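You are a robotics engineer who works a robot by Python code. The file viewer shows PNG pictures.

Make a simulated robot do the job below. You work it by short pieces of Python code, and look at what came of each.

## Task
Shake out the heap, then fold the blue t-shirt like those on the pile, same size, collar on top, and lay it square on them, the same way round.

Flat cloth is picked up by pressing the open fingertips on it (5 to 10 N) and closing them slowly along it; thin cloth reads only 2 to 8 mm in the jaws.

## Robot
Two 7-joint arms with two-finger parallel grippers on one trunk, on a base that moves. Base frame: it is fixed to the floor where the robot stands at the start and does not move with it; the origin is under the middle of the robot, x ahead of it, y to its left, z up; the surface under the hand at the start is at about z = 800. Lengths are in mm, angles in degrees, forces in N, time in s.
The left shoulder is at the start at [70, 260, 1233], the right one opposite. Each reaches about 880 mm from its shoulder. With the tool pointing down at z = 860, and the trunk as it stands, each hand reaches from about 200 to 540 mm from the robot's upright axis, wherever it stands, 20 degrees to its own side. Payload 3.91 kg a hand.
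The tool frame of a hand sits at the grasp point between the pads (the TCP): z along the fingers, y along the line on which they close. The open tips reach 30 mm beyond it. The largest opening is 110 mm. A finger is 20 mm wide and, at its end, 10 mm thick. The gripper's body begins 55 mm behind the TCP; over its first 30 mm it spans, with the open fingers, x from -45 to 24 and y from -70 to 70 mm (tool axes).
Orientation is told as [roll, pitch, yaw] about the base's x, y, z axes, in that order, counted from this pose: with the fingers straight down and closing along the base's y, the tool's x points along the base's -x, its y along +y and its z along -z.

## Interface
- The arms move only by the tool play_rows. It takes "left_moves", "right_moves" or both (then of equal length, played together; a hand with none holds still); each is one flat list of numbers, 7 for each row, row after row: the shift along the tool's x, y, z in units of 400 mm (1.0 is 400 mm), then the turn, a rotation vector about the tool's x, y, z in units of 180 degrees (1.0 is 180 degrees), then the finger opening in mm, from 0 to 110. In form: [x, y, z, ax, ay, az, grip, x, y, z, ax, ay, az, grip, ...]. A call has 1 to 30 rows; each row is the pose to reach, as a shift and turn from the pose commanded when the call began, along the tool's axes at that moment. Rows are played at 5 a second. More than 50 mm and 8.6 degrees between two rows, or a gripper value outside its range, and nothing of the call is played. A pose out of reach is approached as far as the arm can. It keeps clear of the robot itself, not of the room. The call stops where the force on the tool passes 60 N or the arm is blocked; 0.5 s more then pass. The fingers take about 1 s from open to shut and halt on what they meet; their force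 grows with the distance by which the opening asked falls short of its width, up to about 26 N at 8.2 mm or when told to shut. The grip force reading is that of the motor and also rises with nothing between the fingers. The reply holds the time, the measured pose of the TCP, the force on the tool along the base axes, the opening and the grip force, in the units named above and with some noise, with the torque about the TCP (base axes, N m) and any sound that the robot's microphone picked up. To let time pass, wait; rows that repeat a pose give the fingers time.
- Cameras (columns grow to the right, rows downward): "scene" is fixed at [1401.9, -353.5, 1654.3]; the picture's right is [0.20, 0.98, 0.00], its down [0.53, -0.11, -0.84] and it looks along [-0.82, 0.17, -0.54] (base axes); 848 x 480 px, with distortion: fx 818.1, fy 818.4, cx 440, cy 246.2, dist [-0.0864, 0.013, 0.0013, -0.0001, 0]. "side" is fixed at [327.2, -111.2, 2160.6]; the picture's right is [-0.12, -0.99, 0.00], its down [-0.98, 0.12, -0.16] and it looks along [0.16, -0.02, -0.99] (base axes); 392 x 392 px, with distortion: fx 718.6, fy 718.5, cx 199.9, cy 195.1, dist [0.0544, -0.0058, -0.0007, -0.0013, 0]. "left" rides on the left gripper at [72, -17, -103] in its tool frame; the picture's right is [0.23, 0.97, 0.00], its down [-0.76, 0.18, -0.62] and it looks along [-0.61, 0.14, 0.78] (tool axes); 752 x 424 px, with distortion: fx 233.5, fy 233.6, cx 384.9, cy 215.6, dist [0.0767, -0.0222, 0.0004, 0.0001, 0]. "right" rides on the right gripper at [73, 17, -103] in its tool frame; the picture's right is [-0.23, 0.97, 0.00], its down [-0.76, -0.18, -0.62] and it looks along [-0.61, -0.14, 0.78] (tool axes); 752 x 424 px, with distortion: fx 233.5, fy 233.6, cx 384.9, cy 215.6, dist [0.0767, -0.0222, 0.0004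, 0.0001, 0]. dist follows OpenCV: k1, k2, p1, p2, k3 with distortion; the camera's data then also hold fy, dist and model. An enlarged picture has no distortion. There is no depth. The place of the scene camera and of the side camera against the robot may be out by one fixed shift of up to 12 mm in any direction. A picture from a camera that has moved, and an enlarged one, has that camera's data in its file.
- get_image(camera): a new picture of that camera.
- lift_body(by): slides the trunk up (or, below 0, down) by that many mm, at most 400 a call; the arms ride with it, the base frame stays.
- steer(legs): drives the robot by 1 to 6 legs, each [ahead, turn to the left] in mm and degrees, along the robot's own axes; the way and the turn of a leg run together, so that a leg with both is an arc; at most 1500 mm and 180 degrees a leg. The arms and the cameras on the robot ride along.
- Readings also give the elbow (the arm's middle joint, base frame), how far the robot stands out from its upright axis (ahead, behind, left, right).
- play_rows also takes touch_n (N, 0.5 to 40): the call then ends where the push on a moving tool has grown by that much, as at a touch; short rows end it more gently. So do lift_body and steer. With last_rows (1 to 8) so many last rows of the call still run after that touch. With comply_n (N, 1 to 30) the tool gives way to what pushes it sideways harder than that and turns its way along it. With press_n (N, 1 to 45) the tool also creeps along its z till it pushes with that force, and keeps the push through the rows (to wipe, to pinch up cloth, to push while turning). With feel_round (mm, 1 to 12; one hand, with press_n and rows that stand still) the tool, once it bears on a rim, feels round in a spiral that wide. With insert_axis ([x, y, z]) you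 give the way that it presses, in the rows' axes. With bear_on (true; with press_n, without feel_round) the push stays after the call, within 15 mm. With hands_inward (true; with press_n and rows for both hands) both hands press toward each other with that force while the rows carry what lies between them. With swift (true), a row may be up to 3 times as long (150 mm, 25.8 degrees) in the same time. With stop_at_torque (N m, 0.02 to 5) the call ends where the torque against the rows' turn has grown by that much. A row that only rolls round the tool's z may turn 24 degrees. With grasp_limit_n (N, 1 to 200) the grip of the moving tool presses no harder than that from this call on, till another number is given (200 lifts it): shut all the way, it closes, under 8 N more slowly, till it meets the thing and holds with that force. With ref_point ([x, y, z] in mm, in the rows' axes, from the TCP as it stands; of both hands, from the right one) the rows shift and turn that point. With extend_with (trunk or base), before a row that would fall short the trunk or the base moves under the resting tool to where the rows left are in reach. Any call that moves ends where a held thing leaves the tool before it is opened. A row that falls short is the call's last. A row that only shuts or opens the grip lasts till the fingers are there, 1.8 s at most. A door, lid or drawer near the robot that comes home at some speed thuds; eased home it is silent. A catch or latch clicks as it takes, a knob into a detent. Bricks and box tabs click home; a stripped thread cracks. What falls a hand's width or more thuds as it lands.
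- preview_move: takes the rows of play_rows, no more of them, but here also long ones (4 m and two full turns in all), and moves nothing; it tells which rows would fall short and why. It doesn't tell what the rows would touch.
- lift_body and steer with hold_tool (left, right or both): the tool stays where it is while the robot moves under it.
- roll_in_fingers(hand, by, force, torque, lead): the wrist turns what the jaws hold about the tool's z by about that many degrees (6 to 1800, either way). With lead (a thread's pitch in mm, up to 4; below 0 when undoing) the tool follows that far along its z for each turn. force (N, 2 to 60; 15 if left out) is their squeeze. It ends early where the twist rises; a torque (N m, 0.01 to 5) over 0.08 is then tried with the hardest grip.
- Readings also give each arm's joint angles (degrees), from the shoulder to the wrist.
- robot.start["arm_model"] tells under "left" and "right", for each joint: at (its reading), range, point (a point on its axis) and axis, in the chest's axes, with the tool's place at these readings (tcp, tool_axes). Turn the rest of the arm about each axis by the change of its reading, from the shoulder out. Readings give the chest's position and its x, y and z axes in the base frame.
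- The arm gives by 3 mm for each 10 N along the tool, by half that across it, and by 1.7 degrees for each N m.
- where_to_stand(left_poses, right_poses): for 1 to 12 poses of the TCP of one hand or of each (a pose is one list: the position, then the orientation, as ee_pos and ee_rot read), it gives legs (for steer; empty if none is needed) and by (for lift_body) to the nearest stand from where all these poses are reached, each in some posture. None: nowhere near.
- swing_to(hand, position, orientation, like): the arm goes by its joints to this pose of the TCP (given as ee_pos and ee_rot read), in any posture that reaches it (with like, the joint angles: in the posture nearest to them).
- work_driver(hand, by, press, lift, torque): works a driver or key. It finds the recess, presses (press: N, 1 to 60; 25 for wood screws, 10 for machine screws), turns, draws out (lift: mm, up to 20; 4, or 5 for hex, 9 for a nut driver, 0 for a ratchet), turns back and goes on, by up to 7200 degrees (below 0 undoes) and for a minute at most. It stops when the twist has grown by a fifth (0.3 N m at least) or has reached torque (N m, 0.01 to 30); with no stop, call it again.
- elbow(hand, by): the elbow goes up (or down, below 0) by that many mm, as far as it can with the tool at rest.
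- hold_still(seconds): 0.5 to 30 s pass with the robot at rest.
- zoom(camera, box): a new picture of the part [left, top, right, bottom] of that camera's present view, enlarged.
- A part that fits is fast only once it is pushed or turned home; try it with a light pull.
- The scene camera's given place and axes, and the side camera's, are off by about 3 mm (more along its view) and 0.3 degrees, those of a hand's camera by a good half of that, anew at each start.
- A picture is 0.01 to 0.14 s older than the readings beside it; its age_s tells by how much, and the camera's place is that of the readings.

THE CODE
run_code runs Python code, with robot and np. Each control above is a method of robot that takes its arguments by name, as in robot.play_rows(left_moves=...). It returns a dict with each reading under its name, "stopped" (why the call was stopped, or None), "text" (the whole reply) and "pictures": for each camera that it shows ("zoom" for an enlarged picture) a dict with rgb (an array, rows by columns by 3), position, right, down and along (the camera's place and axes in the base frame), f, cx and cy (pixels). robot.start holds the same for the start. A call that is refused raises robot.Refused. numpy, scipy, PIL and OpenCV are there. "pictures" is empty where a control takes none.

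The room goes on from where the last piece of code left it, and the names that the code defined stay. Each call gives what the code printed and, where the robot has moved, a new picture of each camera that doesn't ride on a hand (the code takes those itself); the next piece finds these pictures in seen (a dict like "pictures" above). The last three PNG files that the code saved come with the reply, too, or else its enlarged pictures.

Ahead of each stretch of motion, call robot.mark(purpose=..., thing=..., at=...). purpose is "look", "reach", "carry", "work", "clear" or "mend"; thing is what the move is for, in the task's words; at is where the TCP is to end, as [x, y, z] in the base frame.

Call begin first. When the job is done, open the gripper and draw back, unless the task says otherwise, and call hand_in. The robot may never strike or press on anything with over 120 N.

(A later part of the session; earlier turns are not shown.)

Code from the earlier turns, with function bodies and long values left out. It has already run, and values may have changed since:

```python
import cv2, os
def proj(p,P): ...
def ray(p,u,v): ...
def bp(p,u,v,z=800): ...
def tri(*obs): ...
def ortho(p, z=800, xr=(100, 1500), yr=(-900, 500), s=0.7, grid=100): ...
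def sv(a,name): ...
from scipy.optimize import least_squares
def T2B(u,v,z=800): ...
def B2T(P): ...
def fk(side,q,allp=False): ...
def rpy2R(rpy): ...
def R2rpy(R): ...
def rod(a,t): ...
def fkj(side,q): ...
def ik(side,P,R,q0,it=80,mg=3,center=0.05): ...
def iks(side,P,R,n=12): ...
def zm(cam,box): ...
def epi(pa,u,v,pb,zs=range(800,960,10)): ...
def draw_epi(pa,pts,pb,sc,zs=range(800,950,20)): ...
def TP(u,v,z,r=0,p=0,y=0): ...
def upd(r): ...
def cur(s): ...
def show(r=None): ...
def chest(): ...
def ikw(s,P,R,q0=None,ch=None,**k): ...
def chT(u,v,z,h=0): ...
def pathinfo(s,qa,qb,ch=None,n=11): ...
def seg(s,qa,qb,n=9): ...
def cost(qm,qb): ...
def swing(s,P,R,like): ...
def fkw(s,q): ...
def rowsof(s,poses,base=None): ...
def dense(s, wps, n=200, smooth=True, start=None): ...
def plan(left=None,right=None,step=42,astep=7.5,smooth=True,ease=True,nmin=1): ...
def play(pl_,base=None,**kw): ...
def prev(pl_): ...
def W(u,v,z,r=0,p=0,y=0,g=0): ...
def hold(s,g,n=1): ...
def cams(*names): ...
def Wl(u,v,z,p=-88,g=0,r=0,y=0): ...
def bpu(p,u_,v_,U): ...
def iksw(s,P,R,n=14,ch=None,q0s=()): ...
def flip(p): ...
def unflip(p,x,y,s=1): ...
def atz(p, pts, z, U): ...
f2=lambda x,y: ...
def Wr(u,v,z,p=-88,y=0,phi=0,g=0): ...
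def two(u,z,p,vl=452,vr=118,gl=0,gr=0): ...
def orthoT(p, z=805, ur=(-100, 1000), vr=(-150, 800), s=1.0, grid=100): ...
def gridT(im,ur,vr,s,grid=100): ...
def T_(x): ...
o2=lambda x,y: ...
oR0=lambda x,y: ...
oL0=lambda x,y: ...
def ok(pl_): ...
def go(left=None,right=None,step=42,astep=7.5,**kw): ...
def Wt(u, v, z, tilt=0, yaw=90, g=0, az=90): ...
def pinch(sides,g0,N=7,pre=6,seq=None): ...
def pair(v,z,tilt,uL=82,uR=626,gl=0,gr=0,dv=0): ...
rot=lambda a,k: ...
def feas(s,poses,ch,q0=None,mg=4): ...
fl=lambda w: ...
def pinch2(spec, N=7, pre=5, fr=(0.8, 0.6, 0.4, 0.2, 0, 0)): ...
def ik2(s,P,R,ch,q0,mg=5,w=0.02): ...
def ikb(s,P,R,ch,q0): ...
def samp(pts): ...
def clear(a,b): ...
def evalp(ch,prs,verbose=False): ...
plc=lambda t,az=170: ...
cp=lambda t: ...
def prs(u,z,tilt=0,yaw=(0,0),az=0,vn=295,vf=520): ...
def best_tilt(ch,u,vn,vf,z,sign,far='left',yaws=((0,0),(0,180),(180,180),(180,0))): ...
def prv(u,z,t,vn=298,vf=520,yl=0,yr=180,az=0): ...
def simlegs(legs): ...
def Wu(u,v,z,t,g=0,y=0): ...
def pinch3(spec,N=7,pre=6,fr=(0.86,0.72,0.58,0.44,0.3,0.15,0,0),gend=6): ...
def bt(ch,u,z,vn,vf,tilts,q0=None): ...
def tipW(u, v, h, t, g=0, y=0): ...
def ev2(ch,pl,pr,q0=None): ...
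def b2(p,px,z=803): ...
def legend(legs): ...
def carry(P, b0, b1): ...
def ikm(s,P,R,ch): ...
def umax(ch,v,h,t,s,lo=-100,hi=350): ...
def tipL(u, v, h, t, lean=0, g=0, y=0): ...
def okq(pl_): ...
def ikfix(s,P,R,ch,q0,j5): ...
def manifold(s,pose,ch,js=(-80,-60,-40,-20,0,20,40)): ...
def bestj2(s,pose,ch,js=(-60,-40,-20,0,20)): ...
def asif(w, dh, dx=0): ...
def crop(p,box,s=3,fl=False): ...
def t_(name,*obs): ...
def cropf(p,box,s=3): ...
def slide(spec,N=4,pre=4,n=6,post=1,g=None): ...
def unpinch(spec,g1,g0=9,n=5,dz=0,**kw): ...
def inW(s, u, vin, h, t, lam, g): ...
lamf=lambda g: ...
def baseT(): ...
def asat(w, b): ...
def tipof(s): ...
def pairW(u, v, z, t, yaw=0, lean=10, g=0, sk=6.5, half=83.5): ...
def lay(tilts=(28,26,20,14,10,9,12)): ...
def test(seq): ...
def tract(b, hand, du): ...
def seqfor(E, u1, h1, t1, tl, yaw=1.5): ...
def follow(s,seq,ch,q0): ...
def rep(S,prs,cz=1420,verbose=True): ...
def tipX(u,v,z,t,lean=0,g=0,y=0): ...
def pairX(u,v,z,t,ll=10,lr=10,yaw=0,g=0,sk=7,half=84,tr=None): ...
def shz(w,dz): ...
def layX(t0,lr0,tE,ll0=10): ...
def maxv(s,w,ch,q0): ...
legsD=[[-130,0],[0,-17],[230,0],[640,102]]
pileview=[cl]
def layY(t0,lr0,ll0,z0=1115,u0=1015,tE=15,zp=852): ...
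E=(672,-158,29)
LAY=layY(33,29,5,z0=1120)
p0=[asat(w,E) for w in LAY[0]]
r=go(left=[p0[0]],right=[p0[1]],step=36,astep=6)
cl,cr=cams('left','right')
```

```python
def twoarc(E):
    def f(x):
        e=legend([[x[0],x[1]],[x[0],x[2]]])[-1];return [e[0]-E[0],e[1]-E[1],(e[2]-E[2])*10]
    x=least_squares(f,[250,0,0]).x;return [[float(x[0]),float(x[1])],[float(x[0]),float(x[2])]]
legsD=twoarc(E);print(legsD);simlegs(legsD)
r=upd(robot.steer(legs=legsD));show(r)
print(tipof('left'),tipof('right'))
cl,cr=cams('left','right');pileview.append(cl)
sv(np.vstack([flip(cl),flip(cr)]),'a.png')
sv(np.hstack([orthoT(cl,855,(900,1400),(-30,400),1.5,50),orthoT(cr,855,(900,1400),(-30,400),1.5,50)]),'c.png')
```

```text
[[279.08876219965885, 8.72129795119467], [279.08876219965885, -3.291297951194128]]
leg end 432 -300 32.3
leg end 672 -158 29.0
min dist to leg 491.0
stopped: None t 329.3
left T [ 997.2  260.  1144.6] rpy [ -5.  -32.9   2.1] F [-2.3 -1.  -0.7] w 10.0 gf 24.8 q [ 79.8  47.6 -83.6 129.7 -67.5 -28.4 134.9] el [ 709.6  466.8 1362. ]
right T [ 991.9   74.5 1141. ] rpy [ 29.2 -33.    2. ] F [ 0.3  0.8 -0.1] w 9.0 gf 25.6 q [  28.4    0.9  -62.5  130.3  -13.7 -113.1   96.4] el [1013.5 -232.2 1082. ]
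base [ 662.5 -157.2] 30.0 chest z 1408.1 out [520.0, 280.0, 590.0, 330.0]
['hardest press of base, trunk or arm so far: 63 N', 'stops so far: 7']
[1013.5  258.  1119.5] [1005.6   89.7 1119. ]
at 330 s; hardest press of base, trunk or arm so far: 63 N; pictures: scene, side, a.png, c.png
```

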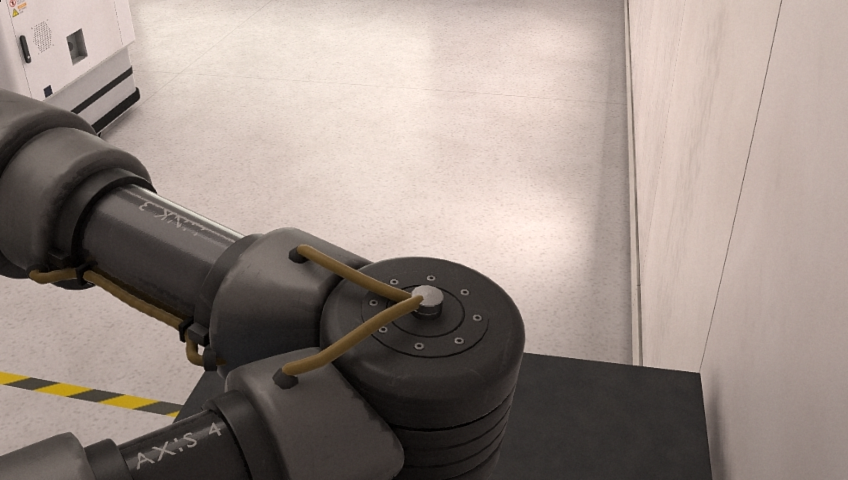

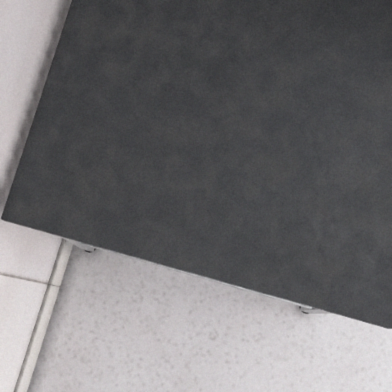

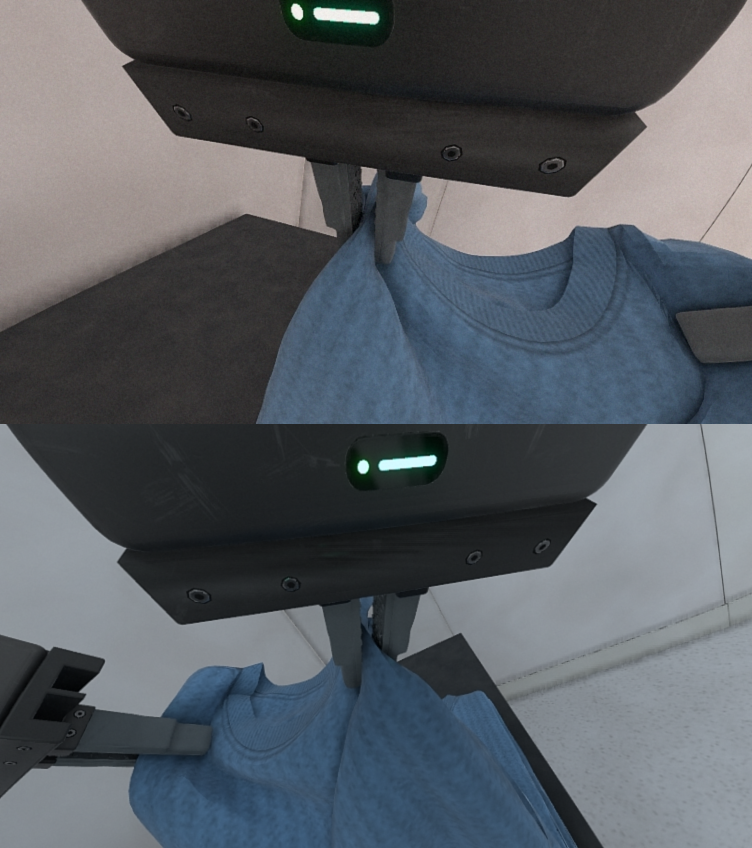

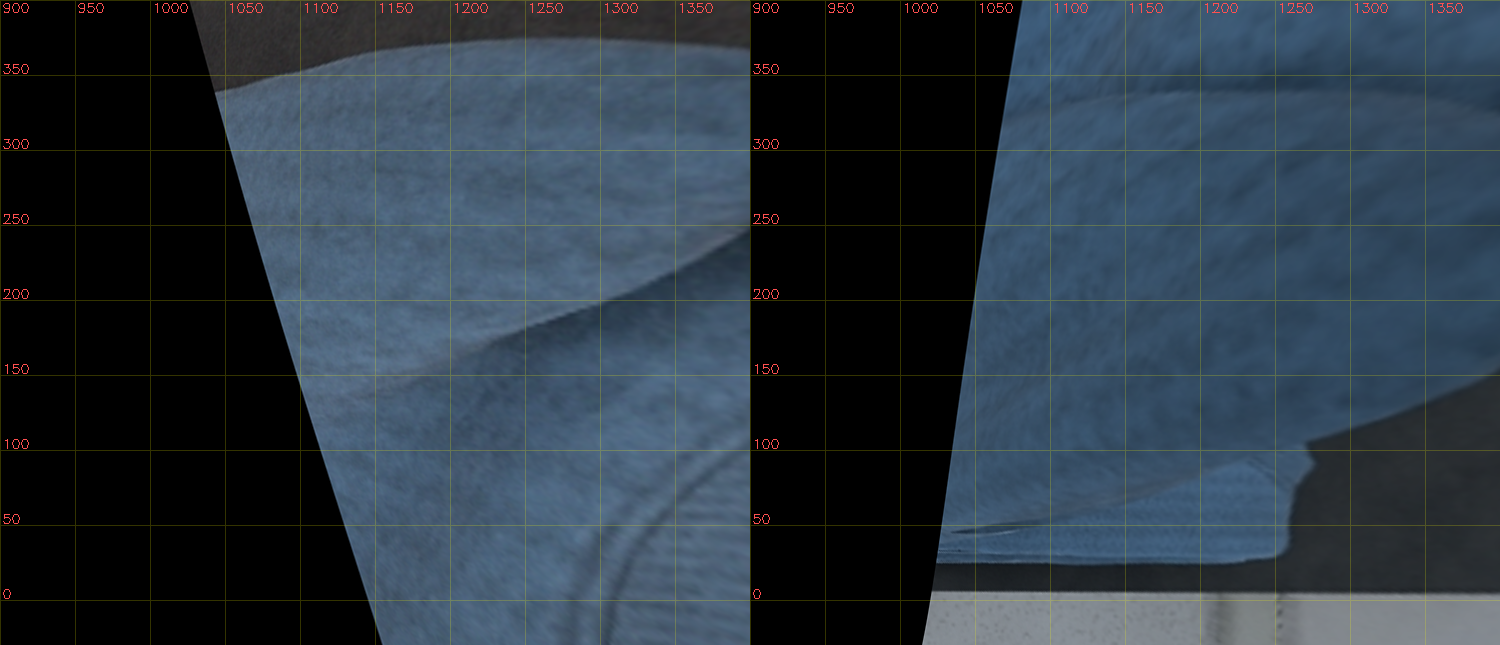

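```python
LAY=[pairX(u,169.5,z,t,ll,lr,yaw=1.5) for u,z,t,ll,lr in(
   (1008,1082,33,5,29),(1042,1038,31,5,25),(1092,985,27,6,19),(1140,932,21,8,13),(1178,895,17,10,10))]
END=[pairX(1202,169.5,872,15,10,10,yaw=1.5)]
print(test(LAY+END))
robot.mark(purpose="carry",thing="folded blue t-shirt: lay it square on the pile",at=list(T2B(1194,169.5,900)))
r=go(left=[p[0] for p in LAY],right=[p[1] for p in LAY],step=20,astep=4)
print(tipof('left'),tipof('right'))
cl,cr=cams('left','right');pileview.append(cl)
sv(np.vstack([flip(cl),flip(cr)]),'a.png')
sv(np.hstack([orthoT(cl,855,(1050,1400),(-30,400),2,50),orthoT(cr,855,(1050,1400),(-30,400),2,50)]),'c.png')
```

```text
(9, 'OK')
16 rows: every row is in reach
stopped: None t 335.0
left T [1172.9  258.1  924.8] rpy [ -9.8 -17.2   1.6] F [-1.4 -0.3  0.4] w 10.0 gf 24.4 q [ 66.4  11.9 -90.1  49.4 -52.7  -5.7  92.4] el [ 875.6  318.3 1257. ]
right T [1162.4   79.5  924.4] rpy [ 10.2 -17.    1.6] F [-0.3  0.2  0.7] w 9.0 gf 24.4 q [ 22.4  -1.7 -33.8  83.4 -14.7 -85.7  75.2] el [ 987.9 -238.3 1068. ]
base [ 662.3 -157.3] 30.0 chest z 1407.7 out [680.0, 280.0, 380.0, 320.0]
["left joints allow a turn about the tool's z of: [300.0, -200.0]", "right joints allow a turn about the tool's z of: [120.0, -360.0]", 'hardest press of base, trunk or arm so far: 63 N', 'stops so far: 7']
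[1181.7  253.2  896.6] [1170.9   85.   896.2]
at 335 s; hardest press of base, trunk or arm so far: 63 N; pictures: scene, side, a.png, c.png
```

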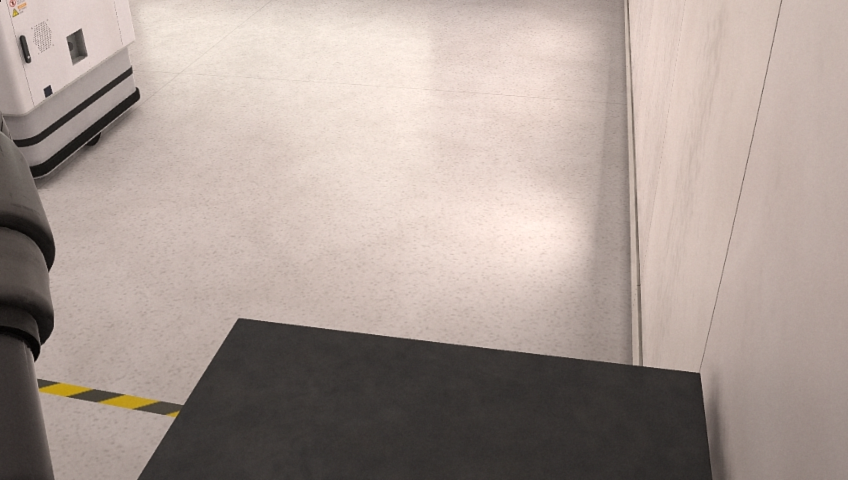

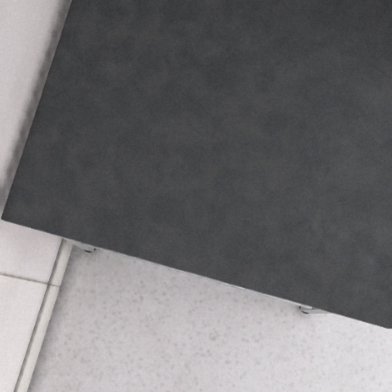

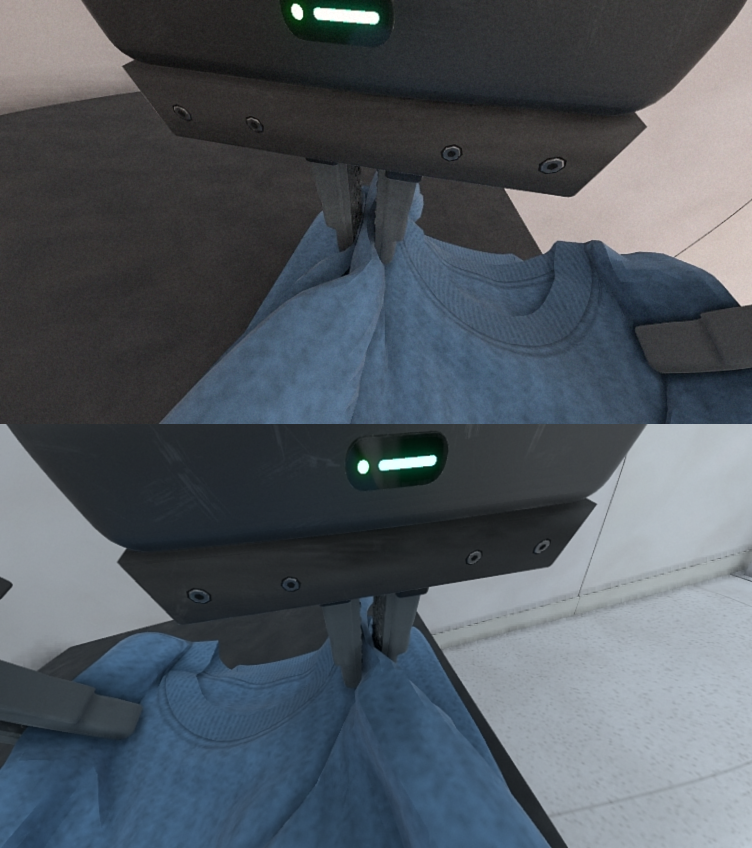

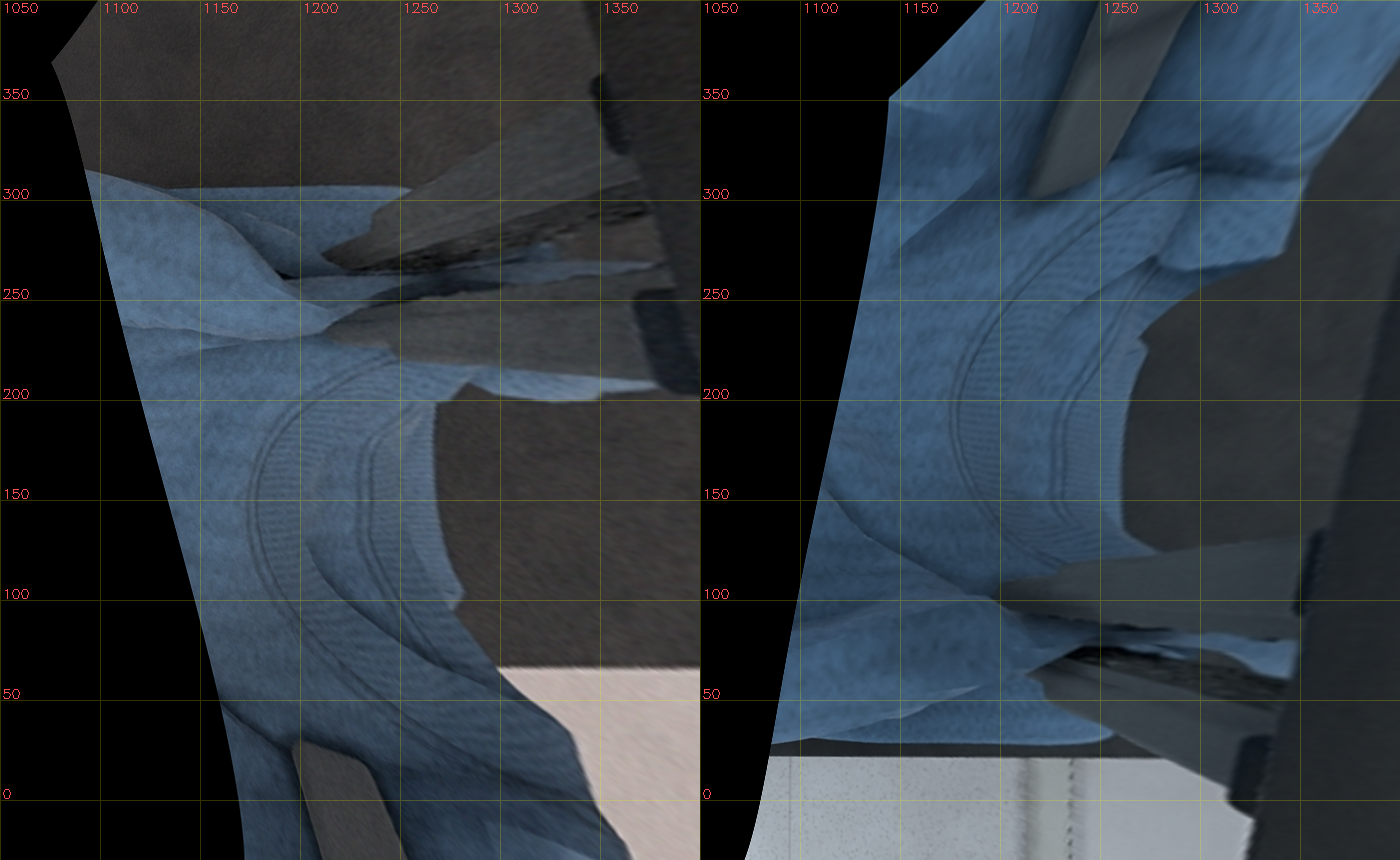

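```python
END=[pairX(1194,168.5,884,15,10,10,yaw=1.5),pairX(1202,168.5,869,13,9,9,yaw=1.5)]
r=go(left=[p[0] for p in END],right=[p[1] for p in END],step=12,astep=4)
print(tipof('left'),tipof('right'))
cl,cr=cams('left','right');pileview.append(cl)
sv(np.vstack([flip(cl),flip(cr)]),'a.png')
sv(np.hstack([orthoT(cl,860,(1050,1400),(-30,400),2,50),orthoT(cr,860,(1050,1400),(-30,400),2,50)]),'c.png')
```

```text
5 rows: every row is in reach
stopped: None t 336.8
left T [1199.5  256.8  898.8] rpy [ -9.3 -13.    1.5] F [-1.5 -0.5  2.8] w 10.0 gf 24.2 q [  68.3   -6.6 -123.8   17.3  -42.4   27.1  103.7] el [ 928.4  214.6 1255. ]
right T [1190.8   79.8  900.3] rpy [  9.  -13.5   1.3] F [-0.8 -1.   5.3] w 9.0 gf 25.6 q [ 25.1  -3.8 -27.7  73.  -16.3 -81.6  71.6] el [ 996.9 -220.6 1079. ]
base [ 662.3 -157.3] 30.0 chest z 1408.5 out [710.0, 280.0, 320.0, 320.0]
["left joints allow a turn about the tool's z of: [300.0, -70.0]", "right joints allow a turn about the tool's z of: [80.0, -360.0]", 'hardest press of base, trunk or arm so far: 63 N', 'stops so far: 7']
[1206.3  252.1  870. ] [1197.6   84.6  871.5]
at 337 s; hardest press of base, trunk or arm so far: 63 N; pictures: scene, side, a.png, c.png
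```

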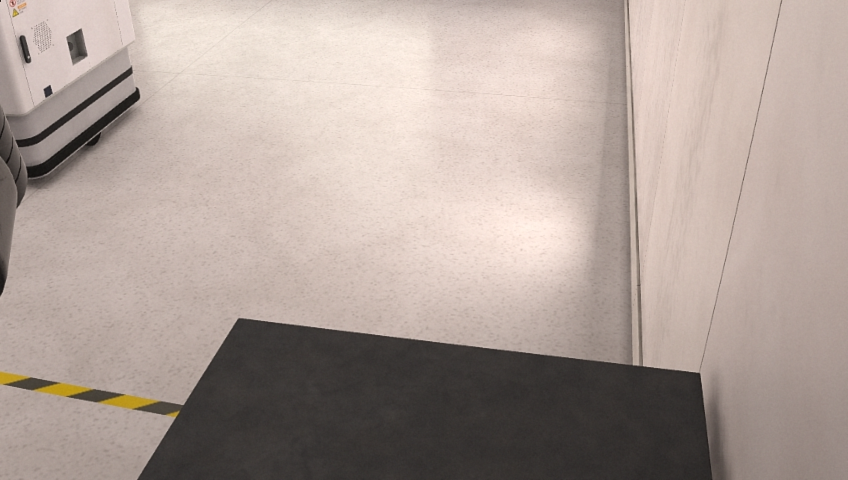

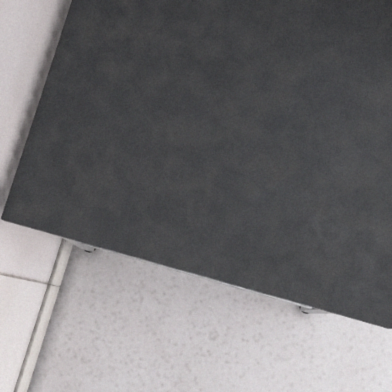

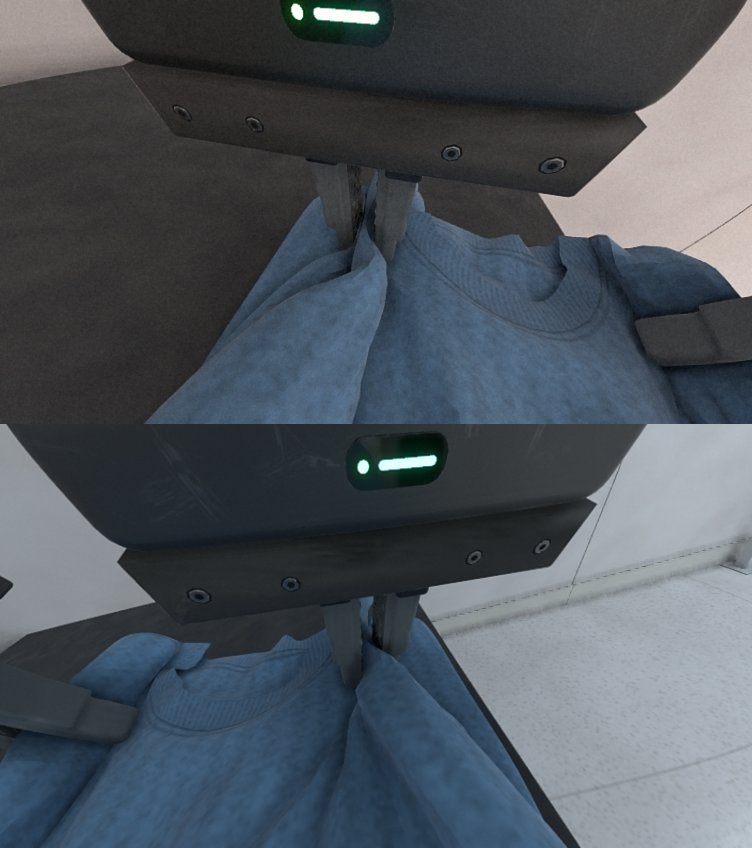

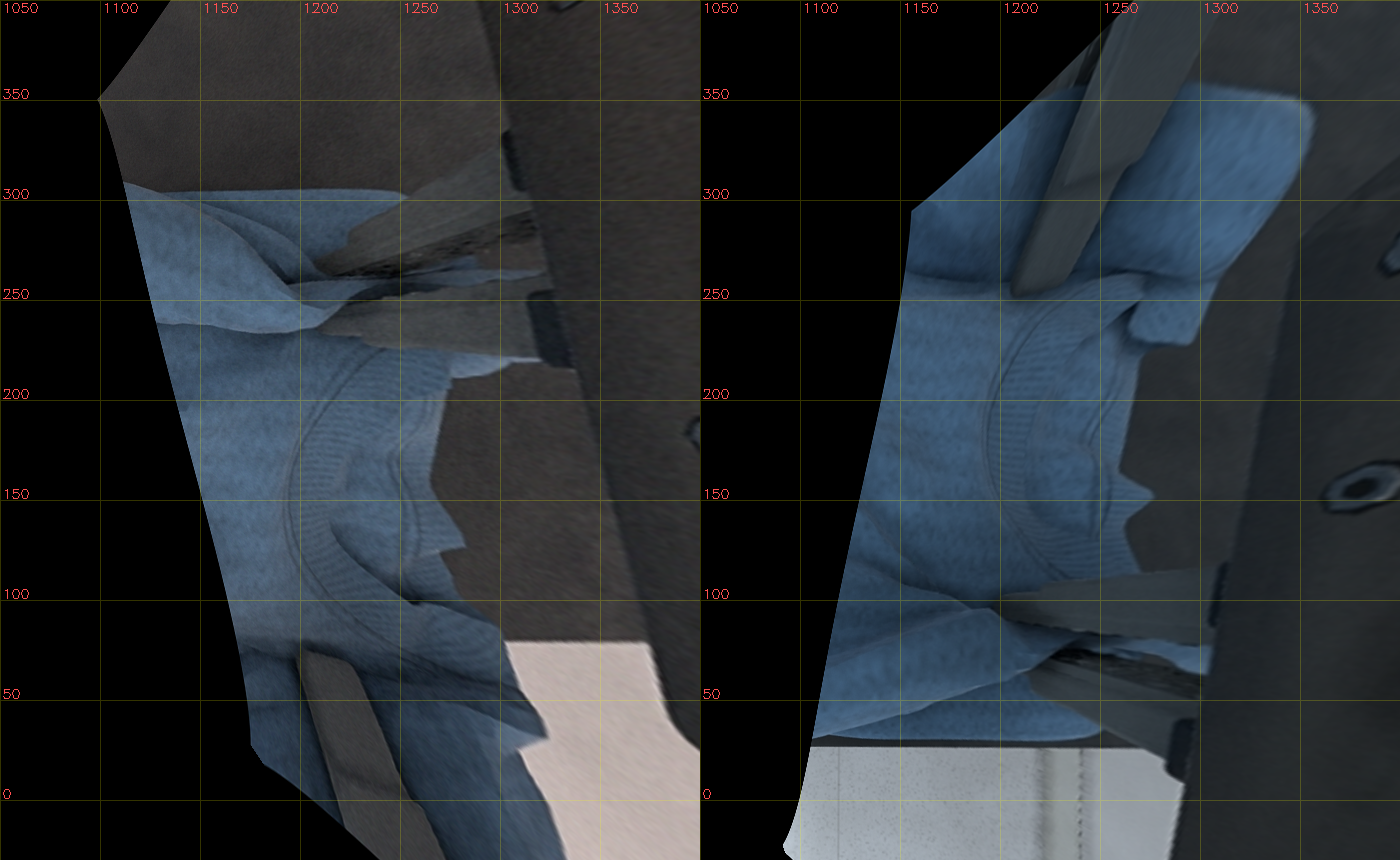

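```python
robot.mark(purpose="clear",thing="folded blue t-shirt: let go on the pile",at=list(T2B(1205,168,945)))
pp={}
for s,(u,vin,h) in {'left':(1206.5,247,72),'right':(1197.5,89,73.5)}.items():
    pp[s]=[inW(s,u,vin,h,13,lam,g) for g,lam in((20,7),(34,4),(48,2),(62,0.5),(72,0),(72,0))]
if ok(pp):
    r=play(pp);show(r)
    c0=cams('left','right')
    r=go(left=[inW('left',1208,247,100,13,0,72),inW('left',1214,247,122,12,0,60)],right=[inW('right',1199,89,100,13,0,72),inW('right',1206,89,122,12,0,60)],step=20)
    cl,cr=cams('left','right')
    sv(np.vstack([np.hstack([flip(c0[0]),flip(c0[1])]),np.hstack([flip(cl),flip(cr)])]),'a.png')
    sv(np.hstack([orthoT(cl,878,(1050,1400),(-30,400),2,50),orthoT(cr,878,(1050,1400),(-30,400),2,50)]),'c.png')
```

```text
6 rows: every row is in reach
stopped: None t 338.5
left T [1200.1  283.4  900.5] rpy [ -0.2 -13.1  -0. ] F [-1.1 -0.8  0.9] w 72.5 gf 0.5 q [  69.    -6.5 -122.2   18.2  -45.5   17.4  100.7] el [ 930.3  215.3 1259. ]
right T [1191.9   52.8  900.7] rpy [ -0.2 -12.7   0.2] F [0.3 0.8 1.2] w 72.5 gf 0.6 q [ 26.5  -2.9 -30.5  72.6 -14.3 -90.6  73.2] el [1005.5 -220.4 1083. ]
base [ 662.3 -157.3] 30.0 chest z 1408.4 out [720.0, 280.0, 320.0, 320.0]
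["left joints allow a turn about the tool's z of: [300.0, -70.0]", "right joints allow a turn about the tool's z of: [150.0, -360.0]", 'hardest press of base, trunk or arm so far: 63 N', 'stops so far: 7']
4 rows: every row is in reach
stopped: None t 340.0
left T [1207.5  277.3  950.6] rpy [  0.1 -12.   -0. ] F [-0.4  0.1 -0.4] w 60.5 gf 0.0 q [  75.2   -2.  -113.    30.9  -53.4    8.5  100.7] el [ 934.2  248.2 1300. ]
right T [1199.6   58.5  950.6] rpy [  0.2 -12.   -0. ] F [-0.2  0.2  0.3] w 60.5 gf 0.1 q [ 27.7  -5.1 -25.7  78.1 -15.  -98.5  69.9] el [1006.5 -207.  1089. ]
base [ 662.3 -157.3] 30.0 chest z 1408.4 out [720.0, 280.0, 320.0, 320.0]
["left joints allow a turn about the tool's z of: [300.0, -230.0]", "right joints allow a turn about the tool's z of: [180.0, -300.0]", 'hardest press of base, trunk or arm so far: 63 N', 'stops so far: 7']
at 340 s; hardest press of base, trunk or arm so far: 63 N; pictures: scene, side, a.png, c.png
```

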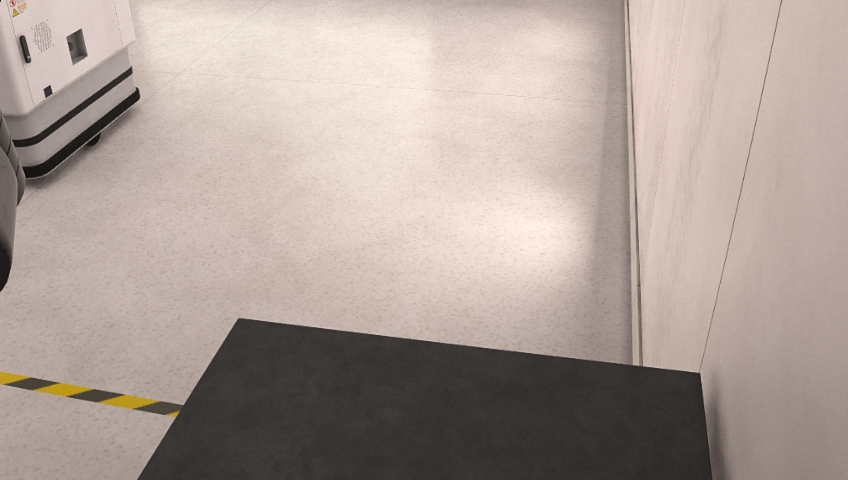

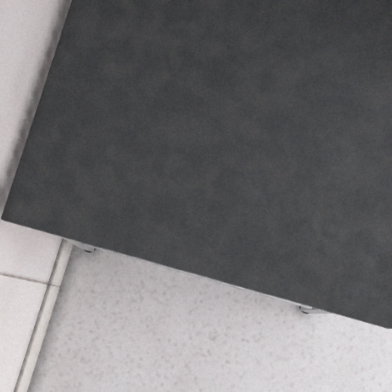

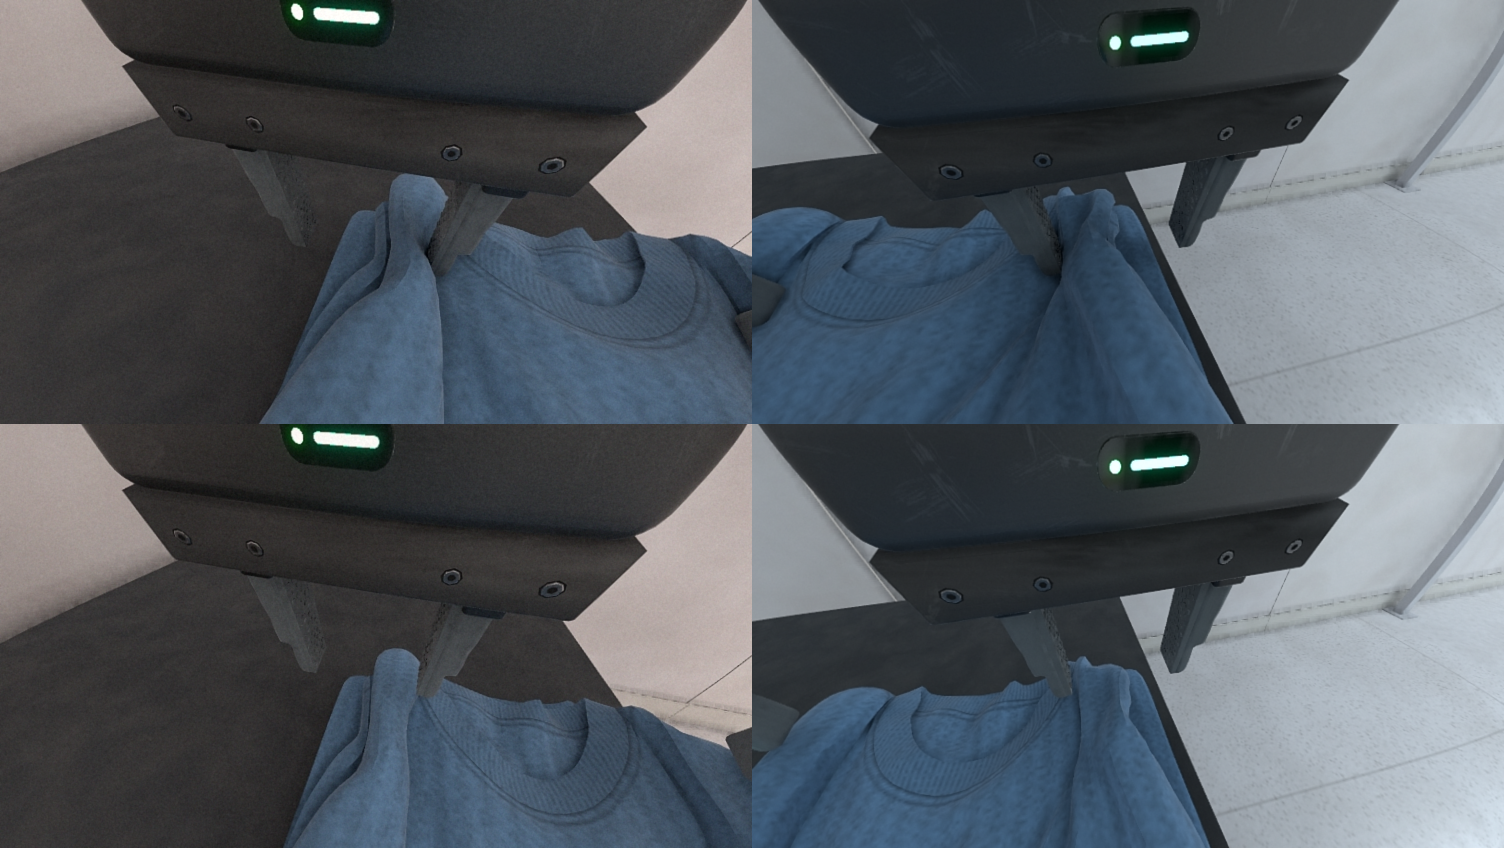

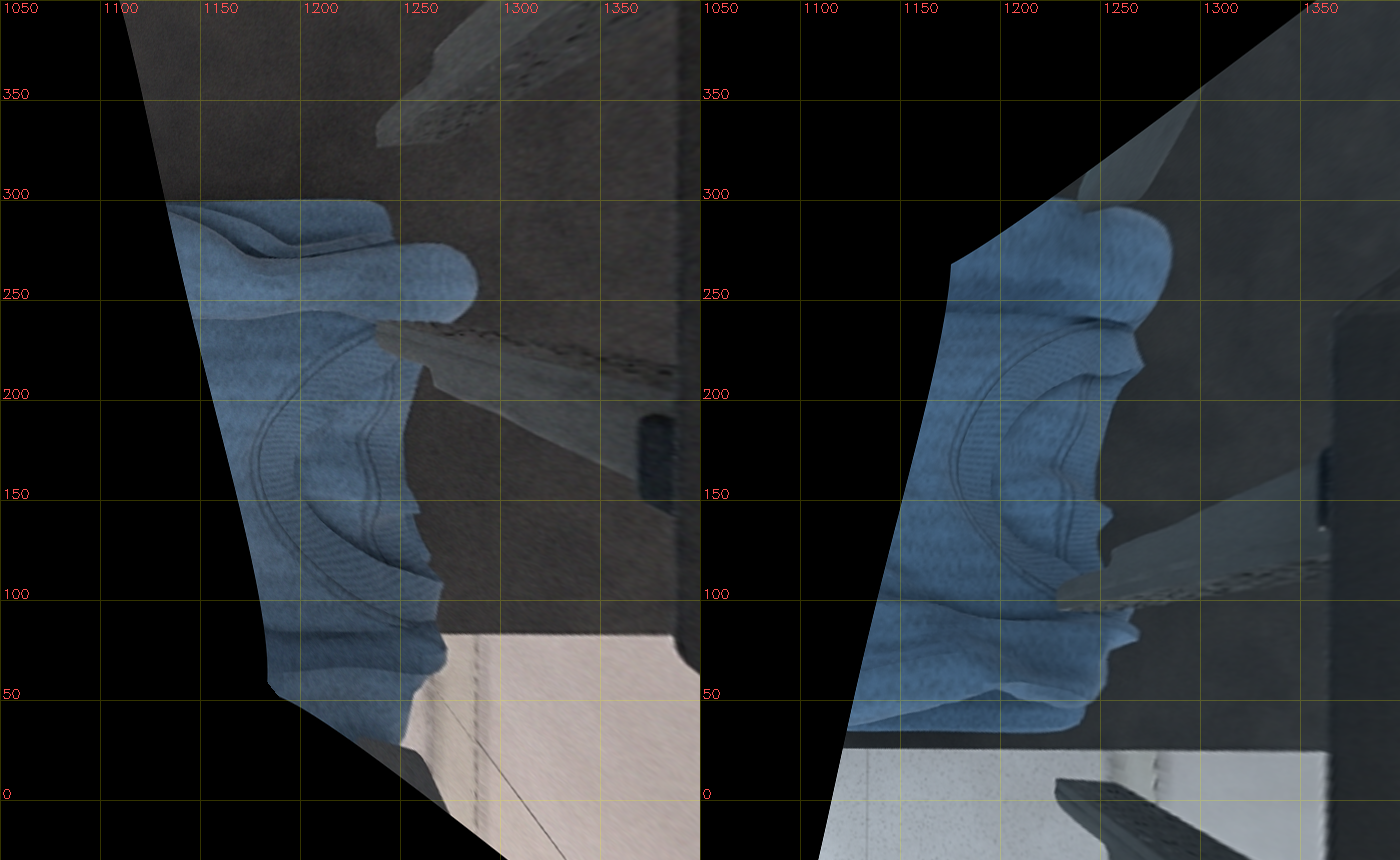

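```python
sv(np.hstack([cropf(cl,(260,200,460,424),4),cropf(cr,(280,200,480,424),4)]),'a.png')
sv(np.hstack([cropf(c0[0],(260,160,480,424),3),cropf(c0[1],(280,160,500,424),3)]),'b.png')
print([B2T(np.array(c['position'])).round() for c in (cl,cr,c0[0],c0[1])])
```

```text
[array([1116.,  261., 1037.]), array([1107.,   76., 1036.]), array([1107.,  267.,  986.]), array([1099.,   71.,  986.])]
at 340 s; hardest press of base, trunk or arm so far: 63 N; pictures: a.png, b.png
```

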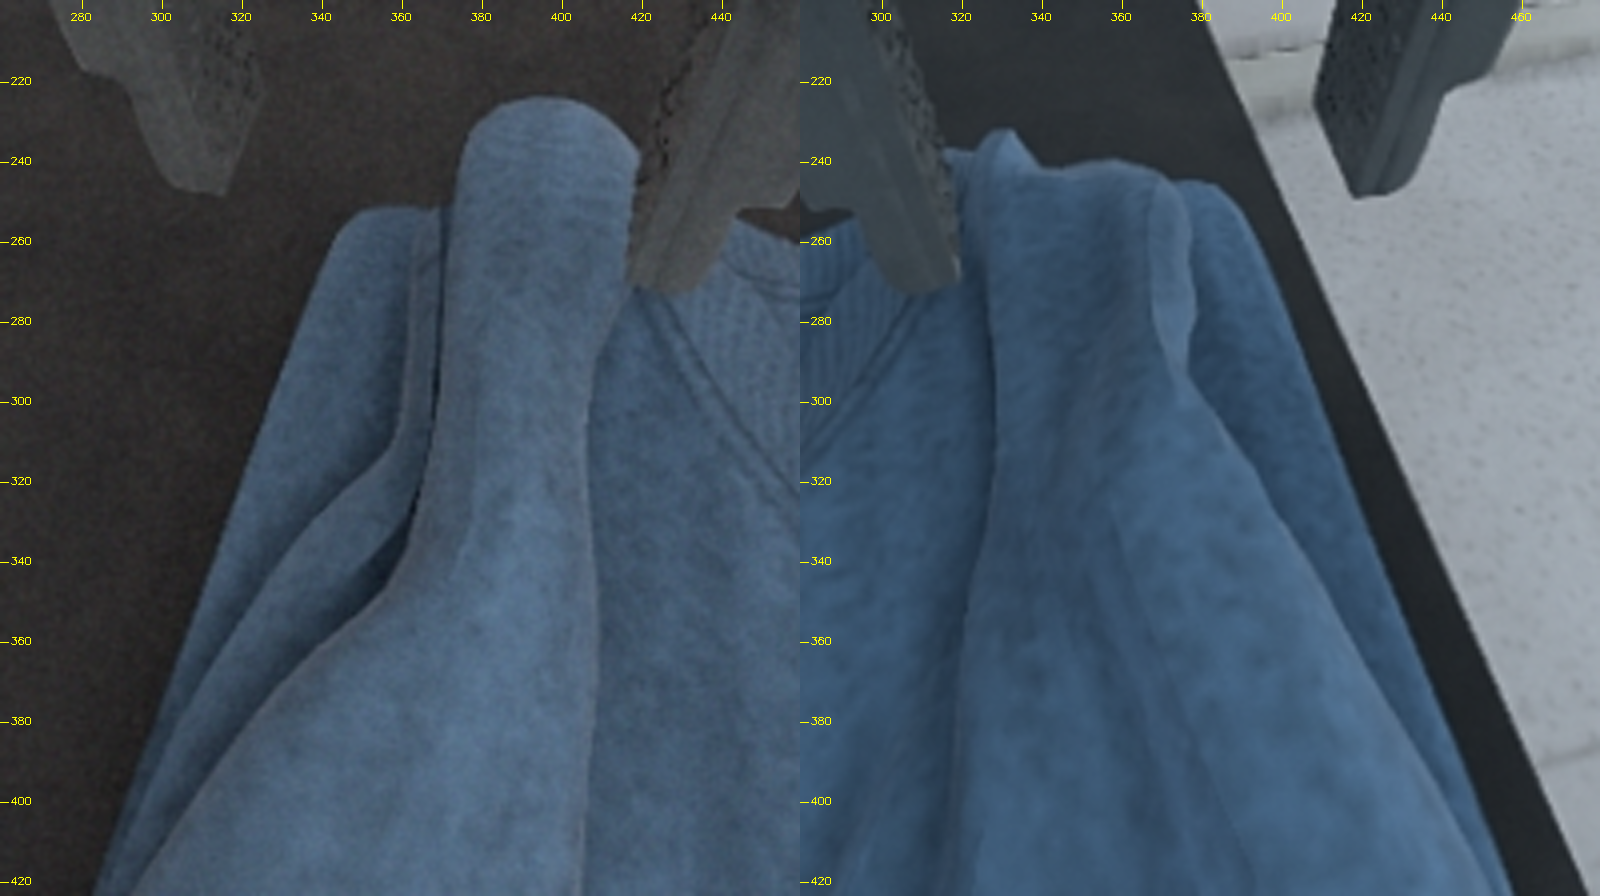

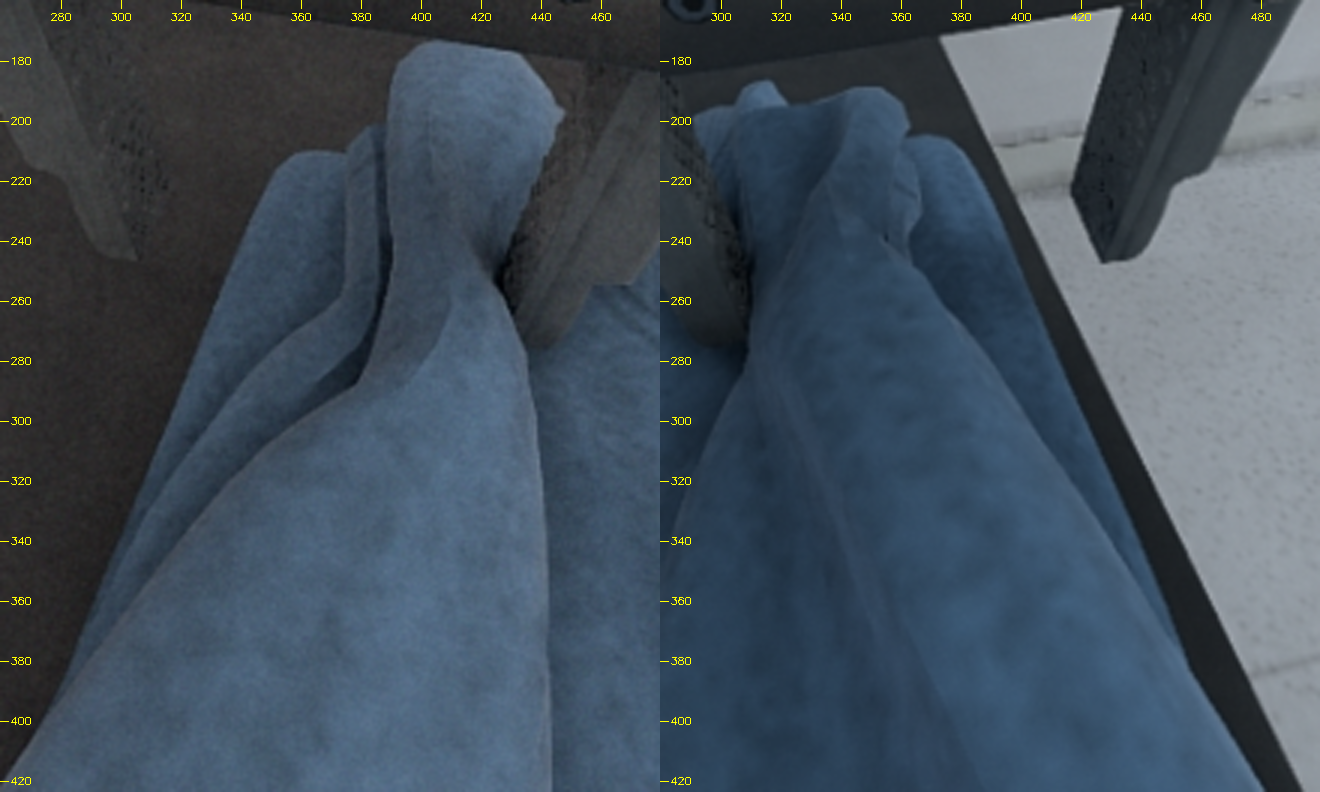

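```python
WL=[tipX(1228,263,916,20,0,0),tipX(1232,266,895,22,0,0),tipX(1232,272,877,22,0,0)]
WR=[tipX(1220,66,916,20,0,0),tipX(1224,63,895,22,0,0),tipX(1224,58,877,22,0,0)]
print(test(list(zip(WL+[tipX(1232,296,865,22,0,0)],WR+[tipX(1224,36,865,22,0,0)]))))
robot.mark(purpose="work",thing="folded blue t-shirt: smooth the shoulder corners flat",at=list(T2B(1217,166,897)))
# close while still above the cloth
r=go(left=[tipX(1222,268,924,17,0,24),tipX(1228,263,922,20,0,0)],right=[tipX(1214,63,924,17,0,24),tipX(1220,66,922,20,0,0)],step=6,astep=3)
if r and not r['stopped']:
    r=go(left=WL[1:],right=WR[1:],step=11,astep=4)
print(tipof('left'),tipof('right'))
cl,cr=cams('left','right')
sv(np.hstack([flip(cl),flip(cr)]),'a.png')
sv(np.hstack([orthoT(cl,870,(1100,1350),(-30,400),2,50),orthoT(cr,870,(1100,1350),(-30,400),2,50)]),'c.png')
```

```text
(4, 'OK')
5 rows: every row is in reach
stopped: None t 341.8
left T [1218.8  262.6  950.7] rpy [  0.2 -19.7   0.1] F [-1.5 -0.4  0.2] w 0.0 gf 19.8 q [  74.5    4.1 -108.2   45.   -46.5   -3.   104.2] el [ 915.5  283.8 1298. ]
right T [1209.8   66.2  950.7] rpy [ -0.1 -19.8  -0. ] F [-0.1  0.4  0.7] w 0.0 gf 19.7 q [ 30.4  -1.1 -36.4  77.6 -12.9 -94.6  76.5] el [1028.5 -218.6 1095. ]
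base [ 662.3 -157.3] 30.0 chest z 1408.4 out [720.0, 280.0, 340.0, 330.0]
["left joints allow a turn about the tool's z of: [300.0, -210.0]", "right joints allow a turn about the tool's z of: [180.0, -320.0]", 'hardest press of base, trunk or arm so far: 63 N', 'stops so far: 7']
6 rows: every row is in reach
stopped: None t 343.6
left T [1220.3  271.7  905.2] rpy [  0.2 -22.2   0.1] F [-0.6  0.1  1.5] w 0.0 gf 19.5 q [  68.9    1.5 -109.5   34.8  -39.4   -0.1   98.8] el [ 912.  263. 1262.]
right T [1213.    57.3  905.3] rpy [ -0.3 -22.1   0.1] F [-0.2  0.2  2.1] w 0.0 gf 20.6 q [ 30.4   1.7 -43.   72.2 -10.2 -86.5  79.7] el [1035.4 -233.  1093. ]
base [ 662.3 -157.3] 30.0 chest z 1408.4 out [720.0, 280.0, 330.0, 330.0]
["left joints allow a turn about the tool's z of: [300.0, -210.0]", "right joints allow a turn about the tool's z of: [150.0, -360.0]", 'hardest press of base, trunk or arm so far: 63 N', 'stops so far: 7']
[1231.7  271.9  877.4] [1224.3   57.1  877.5]
at 344 s; hardest press of base, trunk or arm so far: 63 N; pictures: scene, side, a.png, c.png
```

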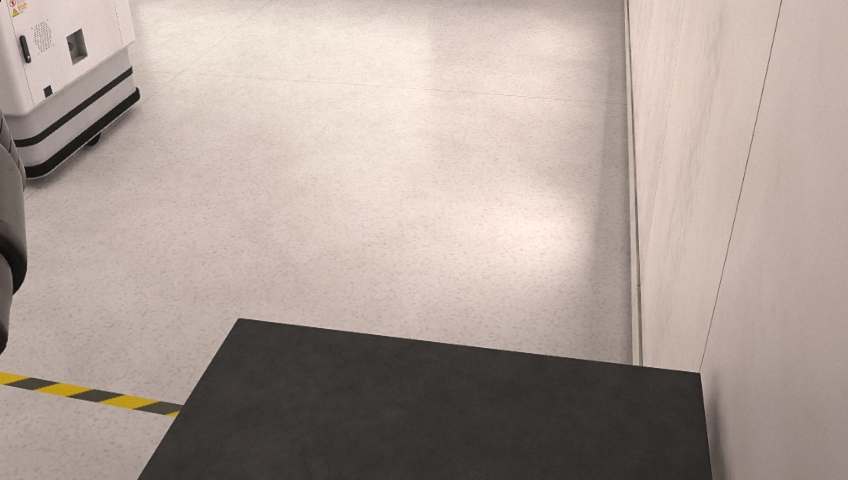

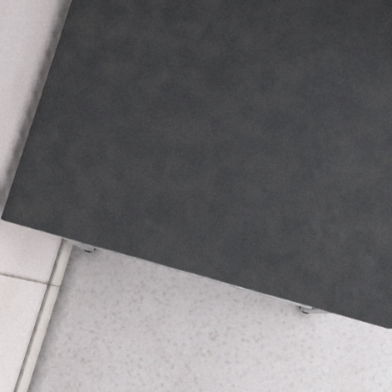

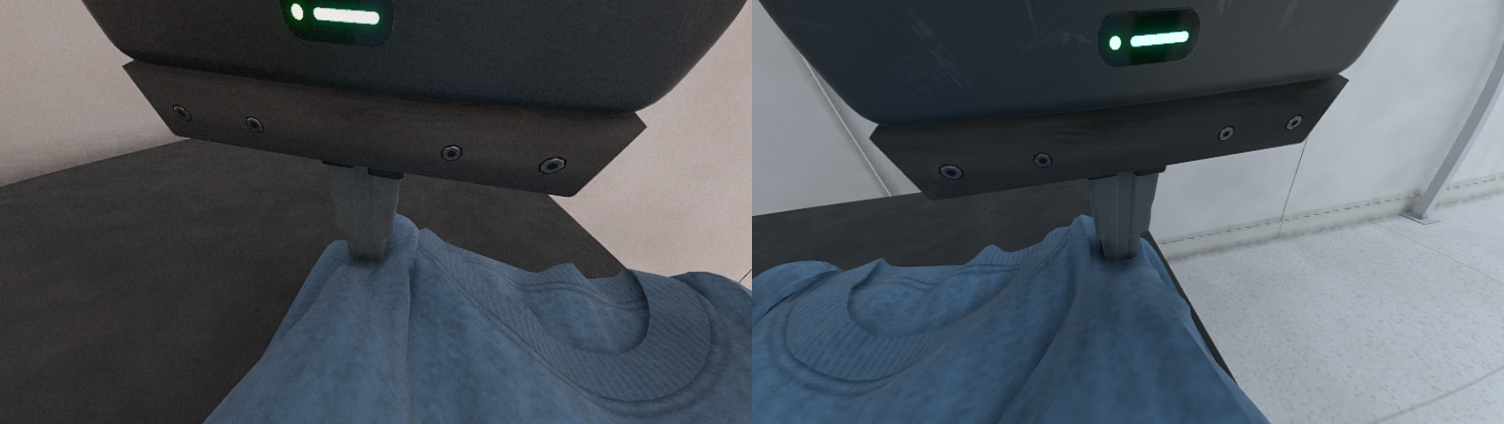

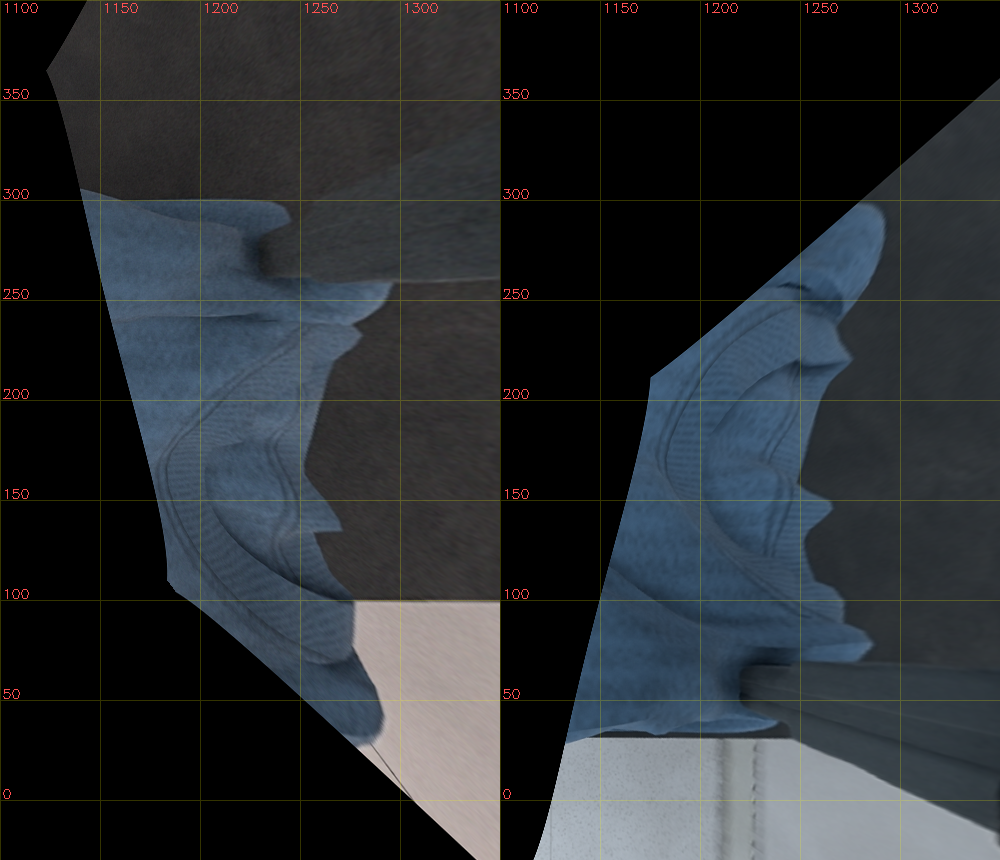

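```python
r=go(left=[tipX(1233,290,874.5,22,0,0)],right=[tipX(1226,42,874.5,22,0,0)],step=4.5,astep=4)
c0=cams('left','right')
sv(np.hstack([flip(c0[0]),flip(c0[1])]),'a.png')
sv(np.hstack([orthoT(c0[0],870,(1100,1350),(-30,400),2,50),orthoT(c0[1],870,(1100,1350),(-30,400),2,50)]),'c.png')
```

```text
6 rows: every row is in reach
stopped: None t 345.4
left T [1221.6  289.5  901.8] rpy [  0.  -21.9  -0.1] F [-1.3 -1.4  0.9] w 0.0 gf 18.7 q [  68.1   -0.3 -110.9   27.   -39.     5.3   95.9] el [ 915.6  251.5 1257. ]
right T [1215.1   42.1  901.9] rpy [  0.4 -22.   -0.1] F [-0.1  1.   1.7] w 0.0 gf 20.6 q [ 28.5   3.4 -41.7  74.9 -10.6 -86.2  79. ] el [1032.9 -248.1 1087. ]
base [ 662.3 -157.3] 30.0 chest z 1408.4 out [730.0, 280.0, 320.0, 340.0]
["left joints allow a turn about the tool's z of: [300.0, -220.0]", "right joints allow a turn about the tool's z of: [160.0, -360.0]", 'hardest press of base, trunk or arm so far: 63 N', 'stops so far: 7']
at 345 s; hardest press of base, trunk or arm so far: 63 N; pictures: scene, side, a.png, c.png
```

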